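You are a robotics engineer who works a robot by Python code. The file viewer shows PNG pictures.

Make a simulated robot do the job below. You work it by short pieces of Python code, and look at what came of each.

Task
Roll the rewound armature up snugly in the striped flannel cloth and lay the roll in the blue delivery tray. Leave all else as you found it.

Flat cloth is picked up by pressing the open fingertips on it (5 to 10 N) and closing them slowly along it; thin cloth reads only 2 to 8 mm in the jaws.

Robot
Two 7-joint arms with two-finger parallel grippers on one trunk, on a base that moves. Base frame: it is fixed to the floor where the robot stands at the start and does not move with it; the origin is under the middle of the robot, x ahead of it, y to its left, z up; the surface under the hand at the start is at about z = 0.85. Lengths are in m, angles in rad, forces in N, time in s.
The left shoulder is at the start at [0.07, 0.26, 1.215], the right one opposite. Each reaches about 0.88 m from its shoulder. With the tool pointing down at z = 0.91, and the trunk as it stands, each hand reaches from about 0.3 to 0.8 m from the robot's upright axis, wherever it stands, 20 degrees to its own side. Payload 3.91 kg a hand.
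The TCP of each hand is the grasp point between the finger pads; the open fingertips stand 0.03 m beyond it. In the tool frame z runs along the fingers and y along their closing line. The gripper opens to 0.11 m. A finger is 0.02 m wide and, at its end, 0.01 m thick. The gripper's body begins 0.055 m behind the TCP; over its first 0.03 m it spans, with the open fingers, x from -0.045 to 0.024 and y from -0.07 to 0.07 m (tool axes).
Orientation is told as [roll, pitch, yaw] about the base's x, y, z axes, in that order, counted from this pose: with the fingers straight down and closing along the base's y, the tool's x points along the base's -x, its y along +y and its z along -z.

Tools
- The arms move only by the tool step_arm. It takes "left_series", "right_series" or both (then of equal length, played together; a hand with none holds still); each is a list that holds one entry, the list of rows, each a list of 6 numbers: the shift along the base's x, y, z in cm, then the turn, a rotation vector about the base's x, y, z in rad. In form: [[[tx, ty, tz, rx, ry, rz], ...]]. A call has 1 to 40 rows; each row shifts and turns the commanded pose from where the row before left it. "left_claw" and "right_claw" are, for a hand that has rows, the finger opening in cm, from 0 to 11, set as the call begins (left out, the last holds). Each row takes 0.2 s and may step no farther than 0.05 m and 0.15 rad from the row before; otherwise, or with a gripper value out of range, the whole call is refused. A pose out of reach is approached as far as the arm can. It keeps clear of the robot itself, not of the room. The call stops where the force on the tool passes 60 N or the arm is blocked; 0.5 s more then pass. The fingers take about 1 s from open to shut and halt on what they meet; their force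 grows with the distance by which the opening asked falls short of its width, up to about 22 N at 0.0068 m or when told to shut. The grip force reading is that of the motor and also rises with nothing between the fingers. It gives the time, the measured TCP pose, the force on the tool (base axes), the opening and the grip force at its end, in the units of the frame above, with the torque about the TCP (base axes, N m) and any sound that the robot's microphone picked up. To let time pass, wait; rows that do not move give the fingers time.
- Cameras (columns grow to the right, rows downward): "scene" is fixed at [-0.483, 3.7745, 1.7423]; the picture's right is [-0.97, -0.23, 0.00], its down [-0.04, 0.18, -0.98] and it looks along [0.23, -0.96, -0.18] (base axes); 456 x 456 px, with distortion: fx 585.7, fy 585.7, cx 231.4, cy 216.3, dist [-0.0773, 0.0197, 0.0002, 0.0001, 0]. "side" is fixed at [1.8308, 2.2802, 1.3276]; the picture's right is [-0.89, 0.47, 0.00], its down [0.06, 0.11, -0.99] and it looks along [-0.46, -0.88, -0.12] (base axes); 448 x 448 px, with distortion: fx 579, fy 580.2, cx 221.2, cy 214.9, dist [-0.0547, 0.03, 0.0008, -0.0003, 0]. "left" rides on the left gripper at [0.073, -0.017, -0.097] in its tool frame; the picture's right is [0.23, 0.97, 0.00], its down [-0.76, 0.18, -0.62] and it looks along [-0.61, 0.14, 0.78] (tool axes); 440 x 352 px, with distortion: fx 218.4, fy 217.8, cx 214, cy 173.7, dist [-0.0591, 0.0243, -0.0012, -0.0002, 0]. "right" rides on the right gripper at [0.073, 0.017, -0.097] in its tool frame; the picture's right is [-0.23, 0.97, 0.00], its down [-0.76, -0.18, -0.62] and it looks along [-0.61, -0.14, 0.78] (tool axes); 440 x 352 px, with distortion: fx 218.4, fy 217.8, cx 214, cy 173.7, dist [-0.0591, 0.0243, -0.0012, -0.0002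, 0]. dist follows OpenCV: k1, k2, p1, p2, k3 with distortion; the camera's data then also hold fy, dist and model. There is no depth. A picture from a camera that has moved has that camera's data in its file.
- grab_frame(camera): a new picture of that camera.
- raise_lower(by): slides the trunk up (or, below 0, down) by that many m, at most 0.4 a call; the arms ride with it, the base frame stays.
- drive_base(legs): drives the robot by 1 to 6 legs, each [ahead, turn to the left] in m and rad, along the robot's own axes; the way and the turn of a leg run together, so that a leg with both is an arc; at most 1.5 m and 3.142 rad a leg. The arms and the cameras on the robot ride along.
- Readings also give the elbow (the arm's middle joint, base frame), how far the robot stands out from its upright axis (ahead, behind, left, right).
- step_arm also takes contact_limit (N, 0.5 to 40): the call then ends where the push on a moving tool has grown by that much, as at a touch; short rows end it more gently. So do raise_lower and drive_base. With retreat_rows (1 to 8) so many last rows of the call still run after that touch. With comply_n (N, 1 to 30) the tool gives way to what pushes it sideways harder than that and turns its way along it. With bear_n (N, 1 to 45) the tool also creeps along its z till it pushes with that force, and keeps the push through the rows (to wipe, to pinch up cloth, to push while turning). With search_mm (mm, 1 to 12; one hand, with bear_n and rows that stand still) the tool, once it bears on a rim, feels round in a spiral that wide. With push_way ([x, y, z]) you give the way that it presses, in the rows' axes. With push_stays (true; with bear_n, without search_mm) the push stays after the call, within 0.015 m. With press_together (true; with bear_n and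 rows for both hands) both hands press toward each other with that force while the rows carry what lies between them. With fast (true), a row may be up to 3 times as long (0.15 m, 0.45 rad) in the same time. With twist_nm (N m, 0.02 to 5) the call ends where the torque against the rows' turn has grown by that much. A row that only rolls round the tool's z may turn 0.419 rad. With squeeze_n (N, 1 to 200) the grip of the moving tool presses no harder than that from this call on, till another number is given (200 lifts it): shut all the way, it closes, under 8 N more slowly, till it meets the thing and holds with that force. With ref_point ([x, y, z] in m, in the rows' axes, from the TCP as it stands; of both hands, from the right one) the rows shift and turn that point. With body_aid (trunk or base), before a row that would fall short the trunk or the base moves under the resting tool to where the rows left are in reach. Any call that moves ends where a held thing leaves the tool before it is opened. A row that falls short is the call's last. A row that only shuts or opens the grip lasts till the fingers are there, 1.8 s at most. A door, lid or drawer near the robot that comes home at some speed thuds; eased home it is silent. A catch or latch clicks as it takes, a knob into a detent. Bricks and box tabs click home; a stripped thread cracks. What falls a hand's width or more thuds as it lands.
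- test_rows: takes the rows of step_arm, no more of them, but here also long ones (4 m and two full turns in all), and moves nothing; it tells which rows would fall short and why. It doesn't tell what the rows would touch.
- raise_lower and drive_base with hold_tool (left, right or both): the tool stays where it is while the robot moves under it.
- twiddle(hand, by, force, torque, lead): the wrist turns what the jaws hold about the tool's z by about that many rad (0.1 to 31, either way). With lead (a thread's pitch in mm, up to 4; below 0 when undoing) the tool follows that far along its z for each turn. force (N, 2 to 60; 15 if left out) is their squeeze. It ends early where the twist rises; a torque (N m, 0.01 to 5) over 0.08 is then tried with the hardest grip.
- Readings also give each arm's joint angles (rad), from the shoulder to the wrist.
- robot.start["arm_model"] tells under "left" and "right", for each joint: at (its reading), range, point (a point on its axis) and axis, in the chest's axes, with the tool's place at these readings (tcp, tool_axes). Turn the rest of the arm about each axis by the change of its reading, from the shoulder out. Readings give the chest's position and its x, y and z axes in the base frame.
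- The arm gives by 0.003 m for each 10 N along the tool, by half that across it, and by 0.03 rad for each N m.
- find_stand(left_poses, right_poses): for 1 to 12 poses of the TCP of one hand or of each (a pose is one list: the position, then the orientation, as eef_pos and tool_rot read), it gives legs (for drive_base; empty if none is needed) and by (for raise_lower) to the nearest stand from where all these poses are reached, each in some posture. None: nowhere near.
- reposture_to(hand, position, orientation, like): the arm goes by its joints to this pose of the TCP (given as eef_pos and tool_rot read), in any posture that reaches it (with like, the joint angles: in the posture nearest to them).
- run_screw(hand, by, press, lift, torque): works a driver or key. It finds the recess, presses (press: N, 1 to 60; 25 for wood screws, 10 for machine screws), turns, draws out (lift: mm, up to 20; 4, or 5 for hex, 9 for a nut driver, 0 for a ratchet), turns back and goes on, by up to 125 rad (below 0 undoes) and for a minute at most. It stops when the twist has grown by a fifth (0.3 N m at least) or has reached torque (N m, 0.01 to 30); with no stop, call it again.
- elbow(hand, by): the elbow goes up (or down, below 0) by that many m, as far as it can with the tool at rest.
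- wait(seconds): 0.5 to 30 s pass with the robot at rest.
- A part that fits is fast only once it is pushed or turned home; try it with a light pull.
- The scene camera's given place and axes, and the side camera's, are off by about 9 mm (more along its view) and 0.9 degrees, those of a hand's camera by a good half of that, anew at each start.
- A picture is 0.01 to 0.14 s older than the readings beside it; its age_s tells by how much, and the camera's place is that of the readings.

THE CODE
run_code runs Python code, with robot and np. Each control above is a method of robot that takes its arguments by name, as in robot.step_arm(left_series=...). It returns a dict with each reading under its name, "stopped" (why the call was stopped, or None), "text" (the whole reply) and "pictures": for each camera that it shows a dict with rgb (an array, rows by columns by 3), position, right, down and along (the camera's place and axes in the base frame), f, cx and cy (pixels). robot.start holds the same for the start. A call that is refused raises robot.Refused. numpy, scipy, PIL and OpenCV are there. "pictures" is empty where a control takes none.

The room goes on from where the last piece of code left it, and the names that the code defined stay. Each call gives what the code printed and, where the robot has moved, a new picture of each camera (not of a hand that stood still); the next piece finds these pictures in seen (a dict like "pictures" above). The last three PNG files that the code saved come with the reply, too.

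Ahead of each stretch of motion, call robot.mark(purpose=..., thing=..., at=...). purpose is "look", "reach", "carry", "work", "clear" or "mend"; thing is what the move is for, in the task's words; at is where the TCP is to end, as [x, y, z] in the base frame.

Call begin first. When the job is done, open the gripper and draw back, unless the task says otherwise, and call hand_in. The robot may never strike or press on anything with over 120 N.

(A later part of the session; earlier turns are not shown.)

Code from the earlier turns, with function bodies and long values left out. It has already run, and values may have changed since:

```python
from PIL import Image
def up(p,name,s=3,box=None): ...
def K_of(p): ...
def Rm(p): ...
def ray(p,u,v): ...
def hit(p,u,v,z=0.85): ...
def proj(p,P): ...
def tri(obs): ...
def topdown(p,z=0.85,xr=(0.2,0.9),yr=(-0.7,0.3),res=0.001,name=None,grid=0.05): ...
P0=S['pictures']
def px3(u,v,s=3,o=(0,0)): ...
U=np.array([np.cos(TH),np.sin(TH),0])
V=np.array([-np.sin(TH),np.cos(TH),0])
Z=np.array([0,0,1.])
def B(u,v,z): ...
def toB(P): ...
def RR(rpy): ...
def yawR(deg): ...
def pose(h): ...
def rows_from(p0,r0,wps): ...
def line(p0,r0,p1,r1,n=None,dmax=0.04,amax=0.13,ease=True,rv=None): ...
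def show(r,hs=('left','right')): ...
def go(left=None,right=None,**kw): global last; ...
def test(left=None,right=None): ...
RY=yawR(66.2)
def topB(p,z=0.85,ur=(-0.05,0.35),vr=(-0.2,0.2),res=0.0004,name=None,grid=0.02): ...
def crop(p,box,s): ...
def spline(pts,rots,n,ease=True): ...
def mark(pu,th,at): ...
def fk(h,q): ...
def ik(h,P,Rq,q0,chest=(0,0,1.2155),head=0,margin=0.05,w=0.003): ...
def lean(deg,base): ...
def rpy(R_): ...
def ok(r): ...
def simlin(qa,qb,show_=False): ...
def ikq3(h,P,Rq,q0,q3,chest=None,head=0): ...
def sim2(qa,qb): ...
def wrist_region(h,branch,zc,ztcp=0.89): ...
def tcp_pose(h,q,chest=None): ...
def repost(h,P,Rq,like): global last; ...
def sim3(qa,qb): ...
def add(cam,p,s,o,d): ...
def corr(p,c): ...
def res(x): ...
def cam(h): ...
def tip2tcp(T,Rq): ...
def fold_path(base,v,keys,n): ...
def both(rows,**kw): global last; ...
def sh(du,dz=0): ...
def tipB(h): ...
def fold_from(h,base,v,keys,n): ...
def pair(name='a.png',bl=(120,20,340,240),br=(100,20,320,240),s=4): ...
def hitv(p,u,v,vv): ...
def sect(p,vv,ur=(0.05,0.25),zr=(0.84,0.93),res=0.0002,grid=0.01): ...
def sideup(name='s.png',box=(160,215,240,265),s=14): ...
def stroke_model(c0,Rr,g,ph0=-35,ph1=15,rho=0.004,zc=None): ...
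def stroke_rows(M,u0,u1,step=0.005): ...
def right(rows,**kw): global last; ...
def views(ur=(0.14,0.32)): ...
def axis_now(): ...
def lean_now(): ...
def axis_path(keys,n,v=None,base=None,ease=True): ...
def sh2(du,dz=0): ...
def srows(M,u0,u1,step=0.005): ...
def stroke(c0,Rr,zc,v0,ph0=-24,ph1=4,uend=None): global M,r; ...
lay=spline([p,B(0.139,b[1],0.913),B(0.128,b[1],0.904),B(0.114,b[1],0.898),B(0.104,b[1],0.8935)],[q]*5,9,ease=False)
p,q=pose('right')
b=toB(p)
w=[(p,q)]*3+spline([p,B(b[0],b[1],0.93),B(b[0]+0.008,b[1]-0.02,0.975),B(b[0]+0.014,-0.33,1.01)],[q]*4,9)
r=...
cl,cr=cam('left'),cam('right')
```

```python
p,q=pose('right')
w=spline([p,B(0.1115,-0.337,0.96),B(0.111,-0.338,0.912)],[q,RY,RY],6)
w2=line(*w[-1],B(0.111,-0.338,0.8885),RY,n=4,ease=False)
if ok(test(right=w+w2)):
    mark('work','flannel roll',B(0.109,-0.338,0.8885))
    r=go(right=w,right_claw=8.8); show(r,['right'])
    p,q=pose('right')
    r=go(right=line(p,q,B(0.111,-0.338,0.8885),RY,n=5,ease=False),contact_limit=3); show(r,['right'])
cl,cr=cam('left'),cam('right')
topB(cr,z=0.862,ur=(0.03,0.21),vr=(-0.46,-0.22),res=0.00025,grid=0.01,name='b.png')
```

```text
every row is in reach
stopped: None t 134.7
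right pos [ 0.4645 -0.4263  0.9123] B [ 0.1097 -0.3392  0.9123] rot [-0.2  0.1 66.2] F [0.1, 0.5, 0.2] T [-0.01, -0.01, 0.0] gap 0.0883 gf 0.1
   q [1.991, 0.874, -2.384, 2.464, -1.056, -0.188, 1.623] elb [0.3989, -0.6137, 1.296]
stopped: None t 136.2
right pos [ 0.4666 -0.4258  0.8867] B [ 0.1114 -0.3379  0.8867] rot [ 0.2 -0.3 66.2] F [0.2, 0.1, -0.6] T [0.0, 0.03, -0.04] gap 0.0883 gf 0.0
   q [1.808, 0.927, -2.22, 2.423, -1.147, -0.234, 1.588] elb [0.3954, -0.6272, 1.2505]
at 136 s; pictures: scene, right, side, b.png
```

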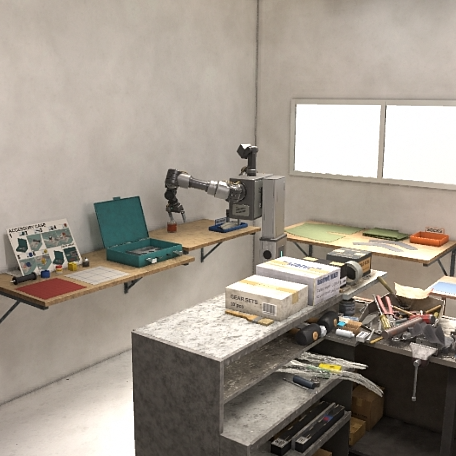

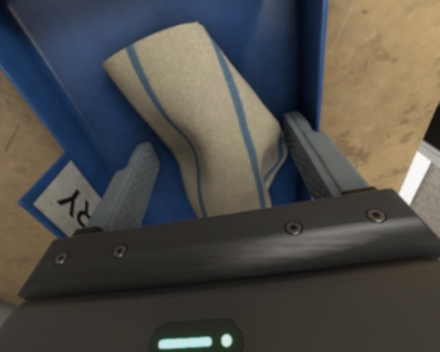

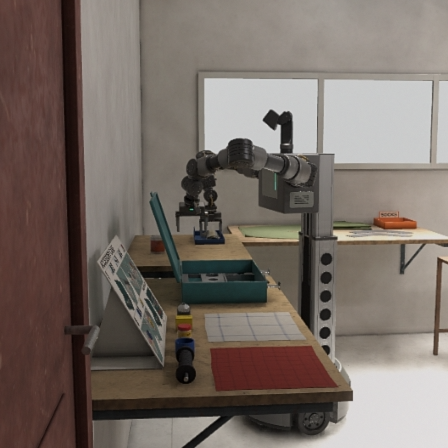

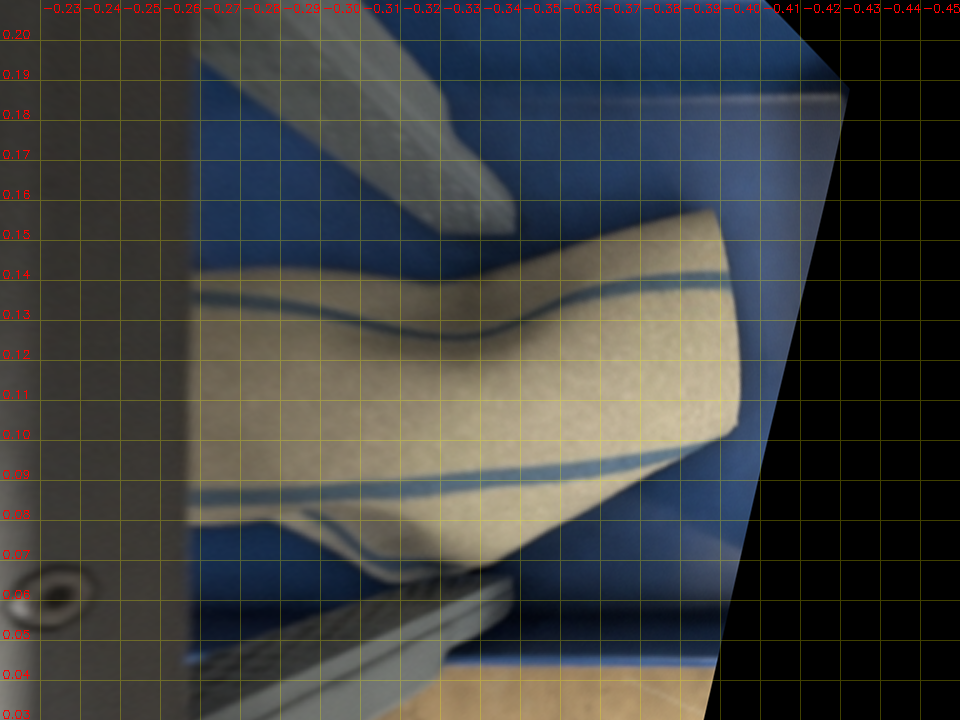

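```python
def shv(du,dv,dz=0): return [float(x) for x in (du*U+dv*V+dz*Z)*100]+[0,0,0]
for c in (7.4,6.0,4.4):
    r=right([shv(-0.0006,0.002)],right_claw=c)
show(r,['right'])
cl,cr=cam('left'),cam('right')
topB(cr,z=0.862,ur=(0.03,0.21),vr=(-0.46,-0.22),res=0.00025,grid=0.01,name='b.png')
up(cl,'a.png',14,(100,170,180,230))
```

```text
stopped: None t 138.8
right pos [ 0.4669 -0.4175  0.8877] B [ 0.1083 -0.3302  0.8877] rot [ 0.2 -0.3 66.2] F [0.0, -0.9, -0.4] T [0.02, 0.01, -0.02] gap 0.044 gf 0.1
   q [1.801, 0.902, -2.213, 2.426, -1.147, -0.236, 1.616] elb [0.4039, -0.6224, 1.251]
at 139 s; pictures: scene, right, side, b.png, a.png
```

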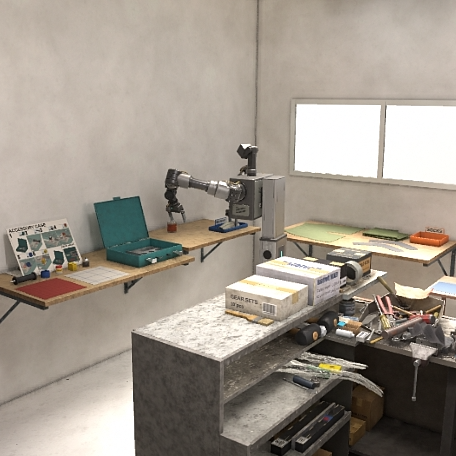

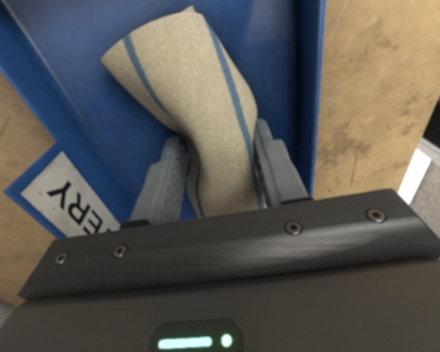

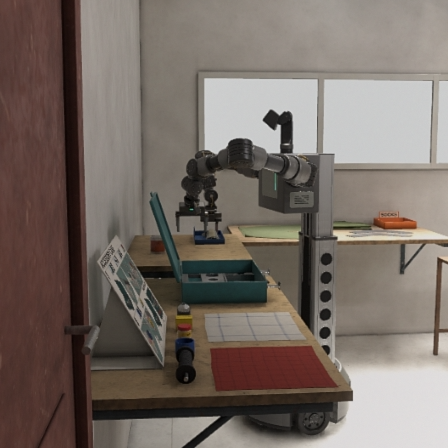

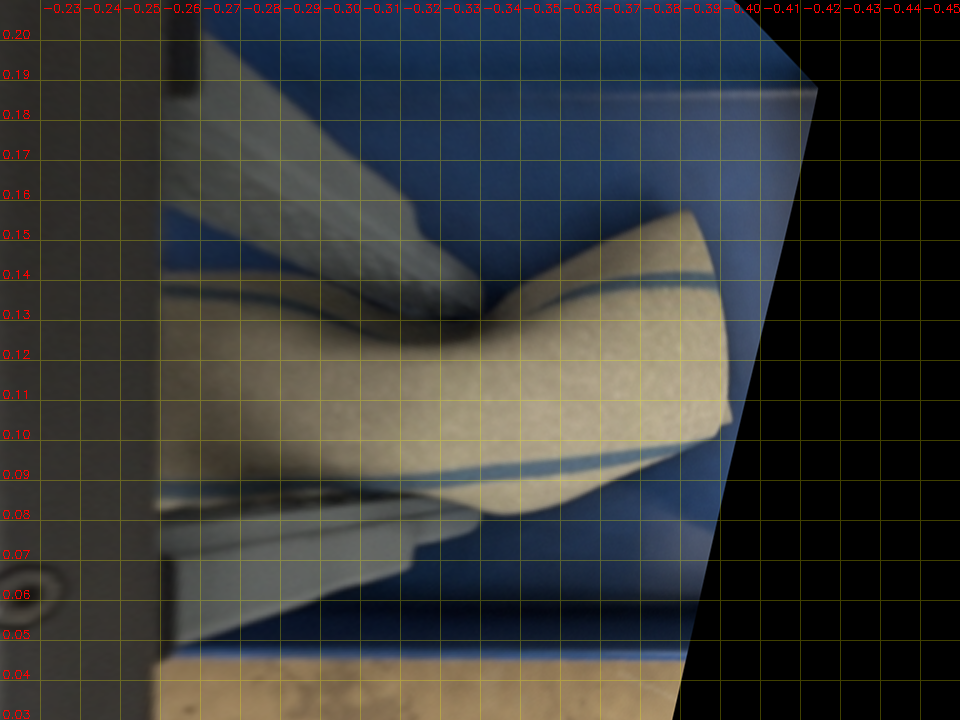

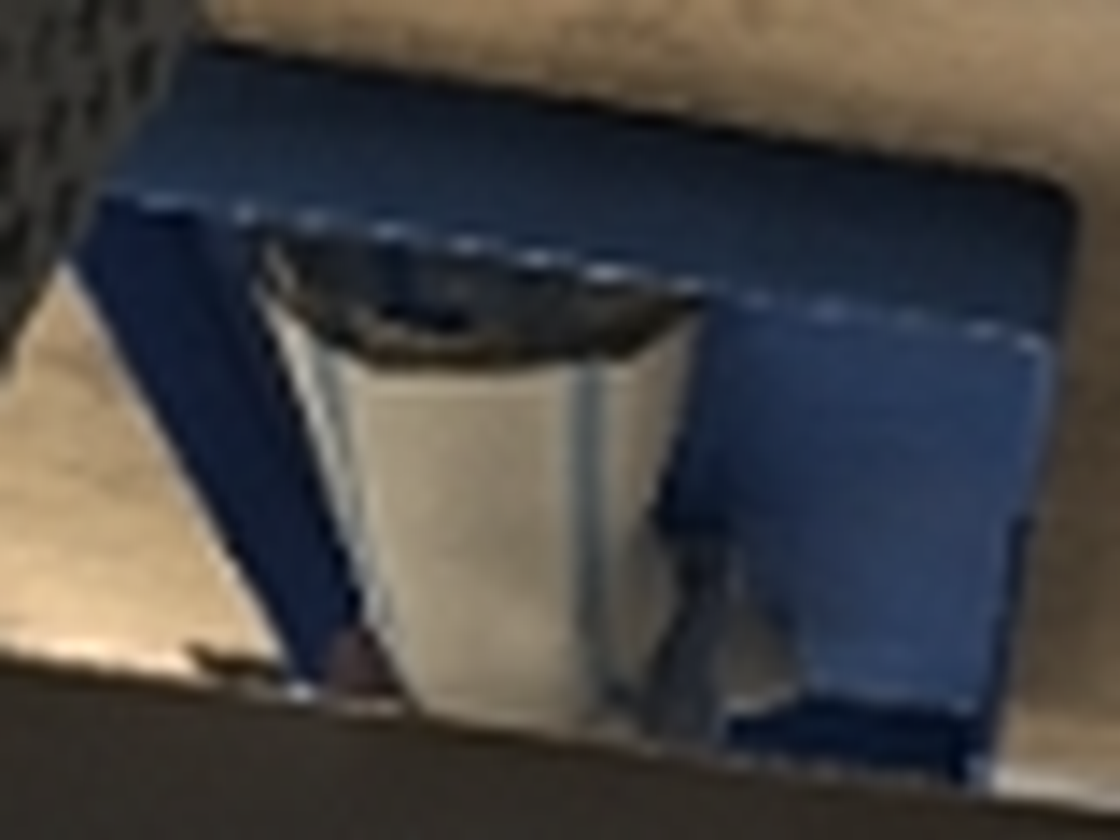

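```python
p,q=pose('right'); b=toB(p)
w=[(p,q)]*2+spline([p,B(b[0],b[1],0.93),B(b[0]+0.01,b[1]-0.005,0.97),B(b[0]+0.03,b[1]-0.012,1.005)],[q]*4,8)
if ok(test(right=w)):
    mark('clear','roll',w[-1][0])
    r=go(right=w,right_claw=7.0); show(r,['right'])
cl,cr=cam('left'),cam('right')
topB(cr,z=0.868,ur=(0.03,0.21),vr=(-0.46,-0.13),res=0.00028,grid=0.01,name='b.png')
up(cl,'a.png',14,(100,170,180,230)); sideup(box=(185,222,235,250),s=22)
```

```text
every row is in reach
stopped: None t 141.4
right pos [ 0.4908 -0.4411  1.0058] B [ 0.1397 -0.3421  1.0058] rot [ 0.5 -0.2 66.2] F [0.6, -0.6, 0.3] T [0.01, -0.04, 0.0] gap 0.0702 gf 0.1
   q [2.159, 0.977, -2.122, 2.429, -1.293, 0.176, 1.581] elb [0.3528, -0.6277, 1.3285]
at 141 s; pictures: scene, right, side, b.png, a.png, s.png
```

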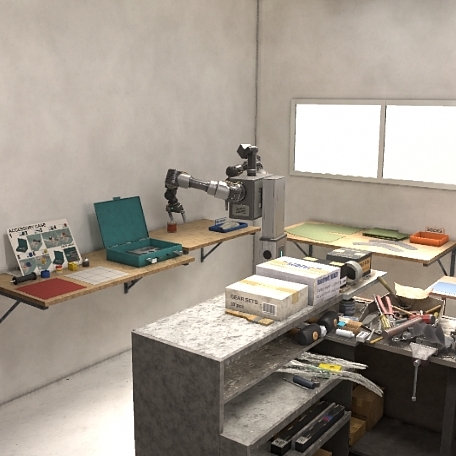

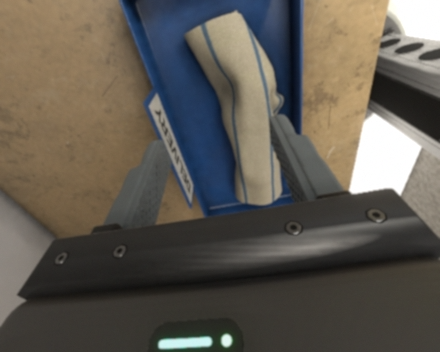

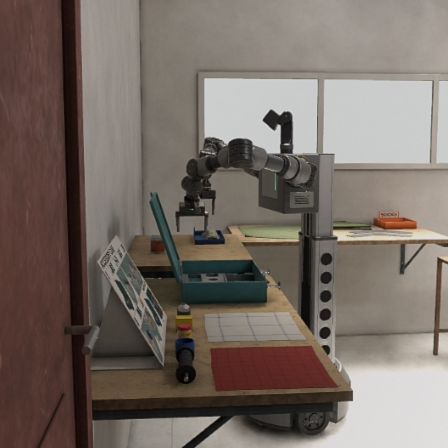

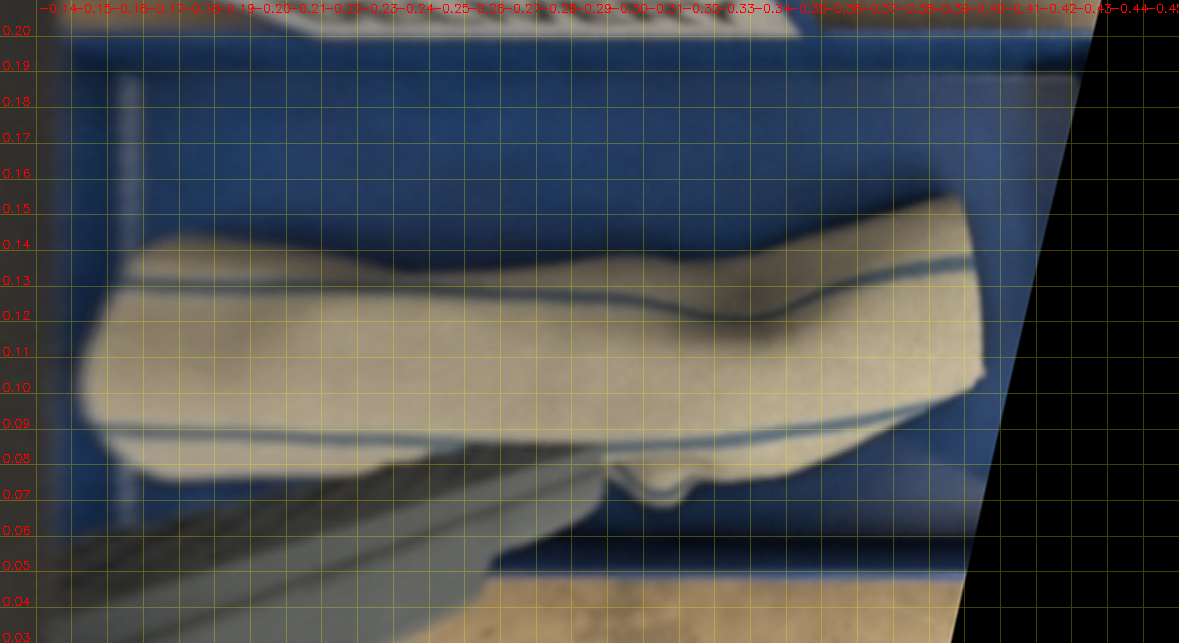

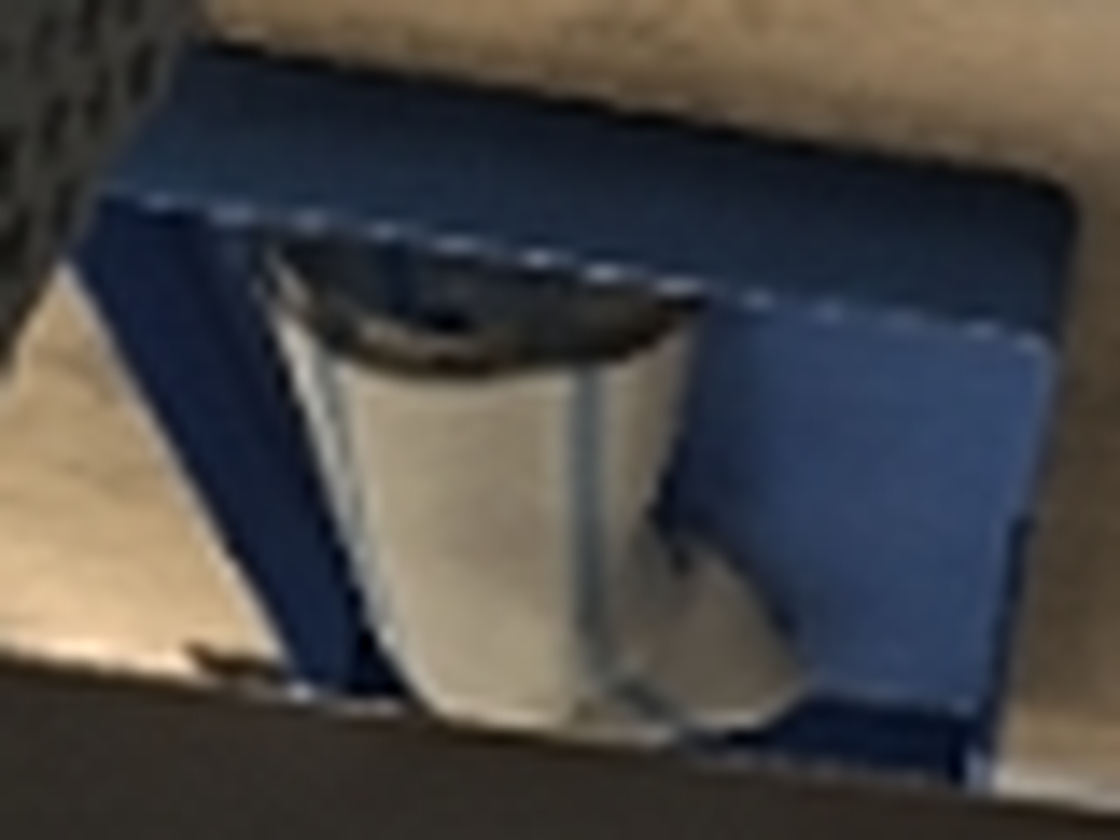

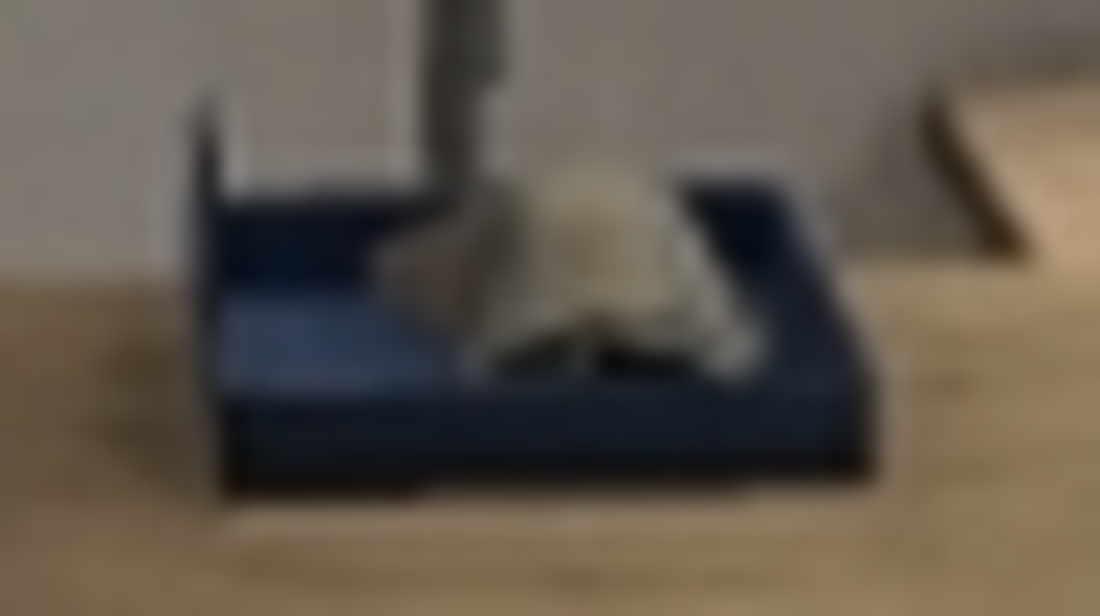

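```python
p,q=pose('right'); b=toB(p)
w=line(p,q,B(b[0]+0.005,b[1]+0.02,1.075),q,n=4)
if ok(test(right=w)):
    mark('clear','roll',w[-1][0])
    r=go(right=w,right_claw=11); show(r)
r=robot.wait(seconds=1.5); last=r
cl,cr=cam('left'),cam('right')
topB(cr,z=0.872,ur=(0.0,0.24),vr=(-0.47,-0.10),res=0.00035,grid=0.02,name='b.png')
s1=robot.grab_frame(camera='side')['pictures']['side']; s2=robot.grab_frame(camera='scene')['pictures']['scene']
Image.fromarray(np.vstack([np.hstack([crop(P0['side'],(130,200,270,290),5),crop(s1,(130,200,270,290),5)]),np.hstack([crop(P0['scene'],(130,185,270,275),5),crop(s2,(130,185,270,275),5)])])).save('a.png')
```

```text
every row is in reach
stopped: None t 142.7
left pos [ 0.769  -0.007   0.9916] B [0.2191 0.1673 0.9916] rot [  -0.1  -22.2 -113.7] F [0.7, -0.9, 0.5] T [0.0, -0.03, 0.0] gap 0.1092 gf 0.2
   q [1.878, 0.485, -2.014, 1.693, -0.89, 0.428, 1.108] elb [0.6932, 0.29, 1.3048]
right pos [ 0.5019 -0.4263  1.0753] B [ 0.1439 -0.3241  1.0753] rot [ 0.5 -0.2 66.2] F [0.1, 0.7, 0.3] T [0.02, -0.02, 0.01] gap 0.1102 gf 0.0
   q [2.37, 0.892, -2.131, 2.398, -1.276, 0.396, 1.621] elb [0.3481, -0.6064, 1.384]
at 144 s; pictures: scene, right, side, b.png, a.png
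```

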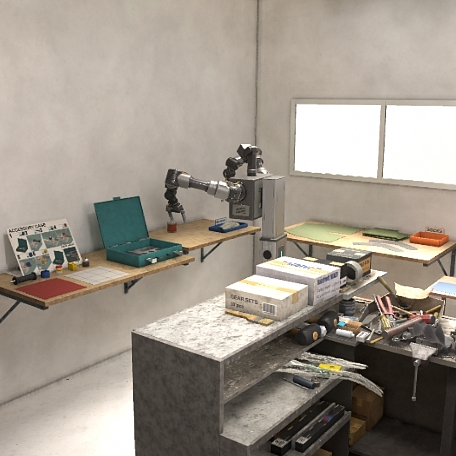

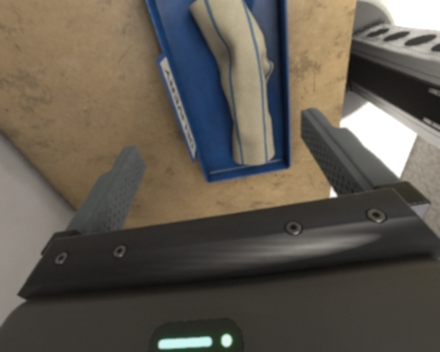

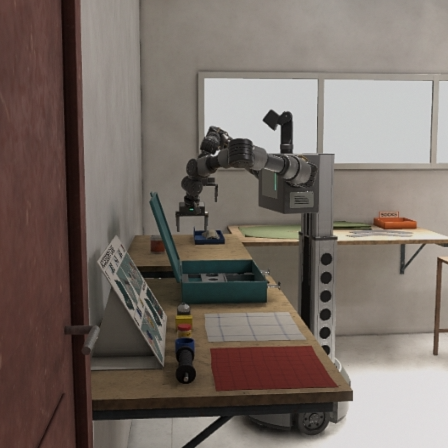

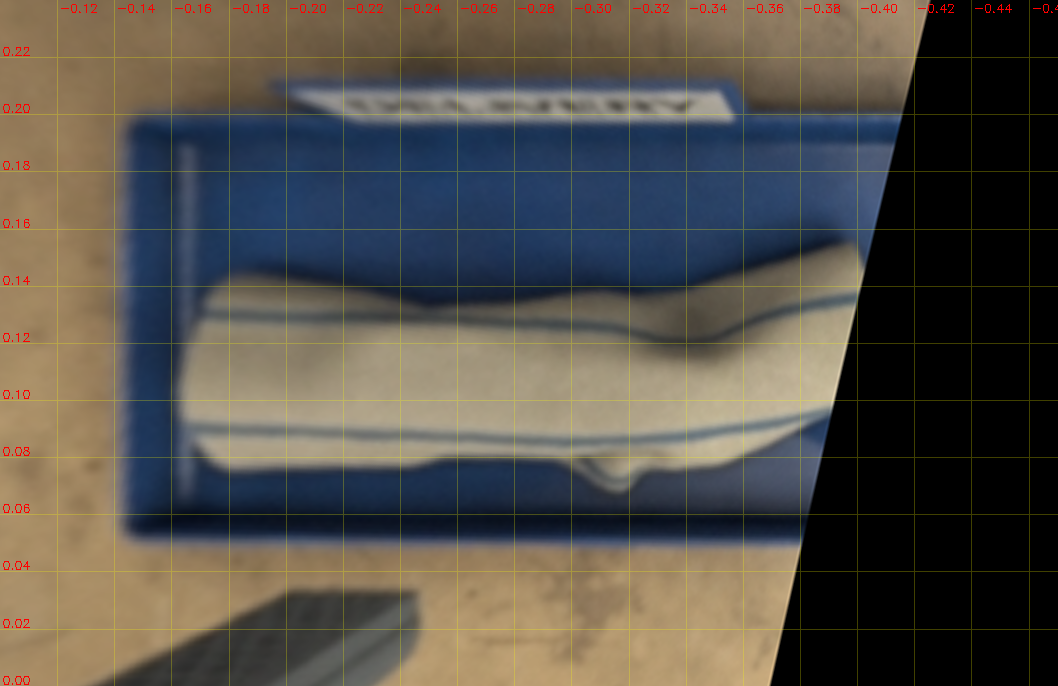

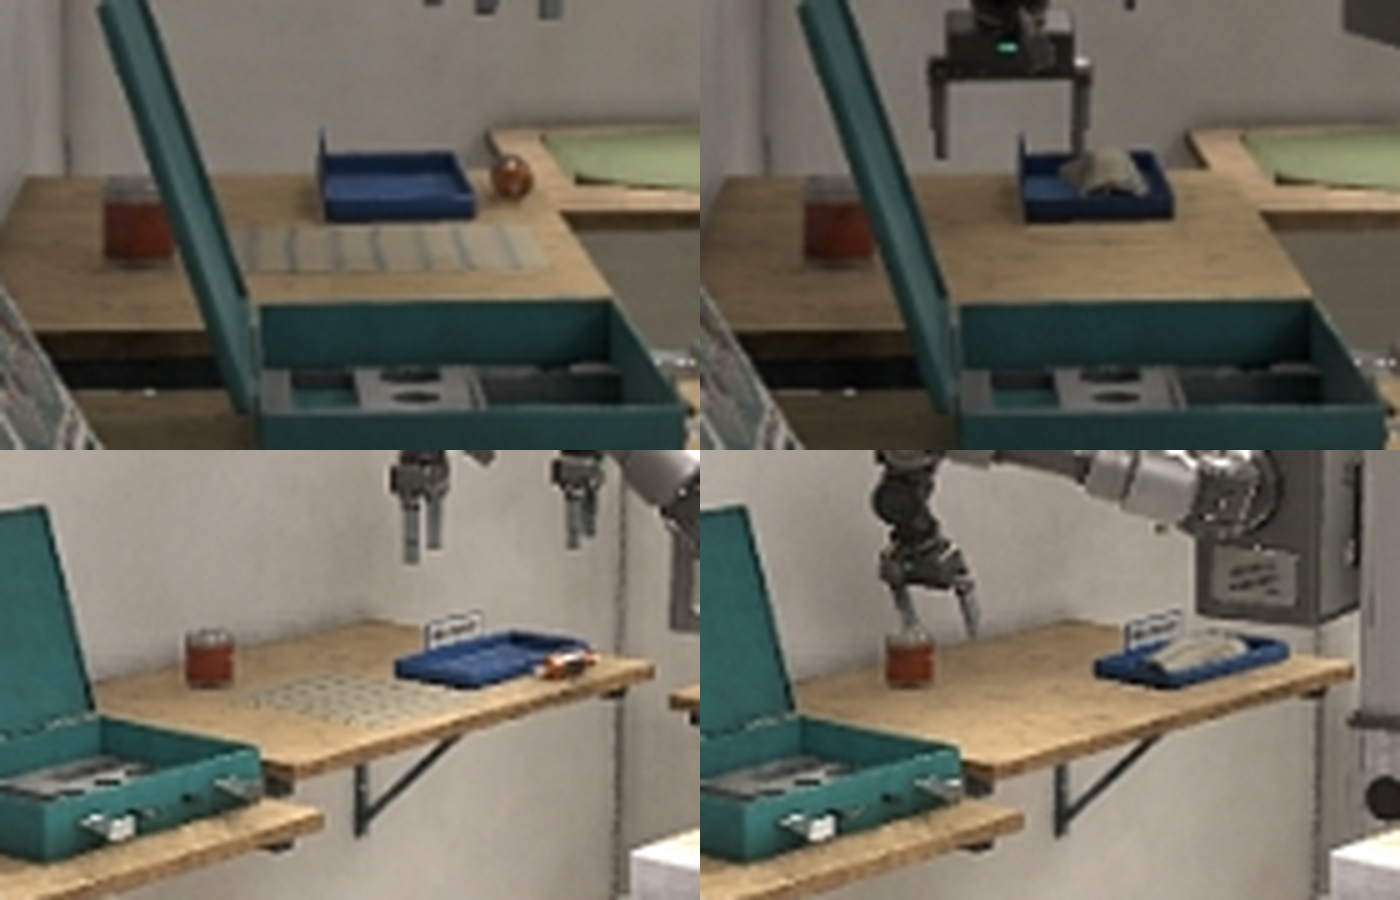

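Request:
hand_in()

```text
Handed in.
```

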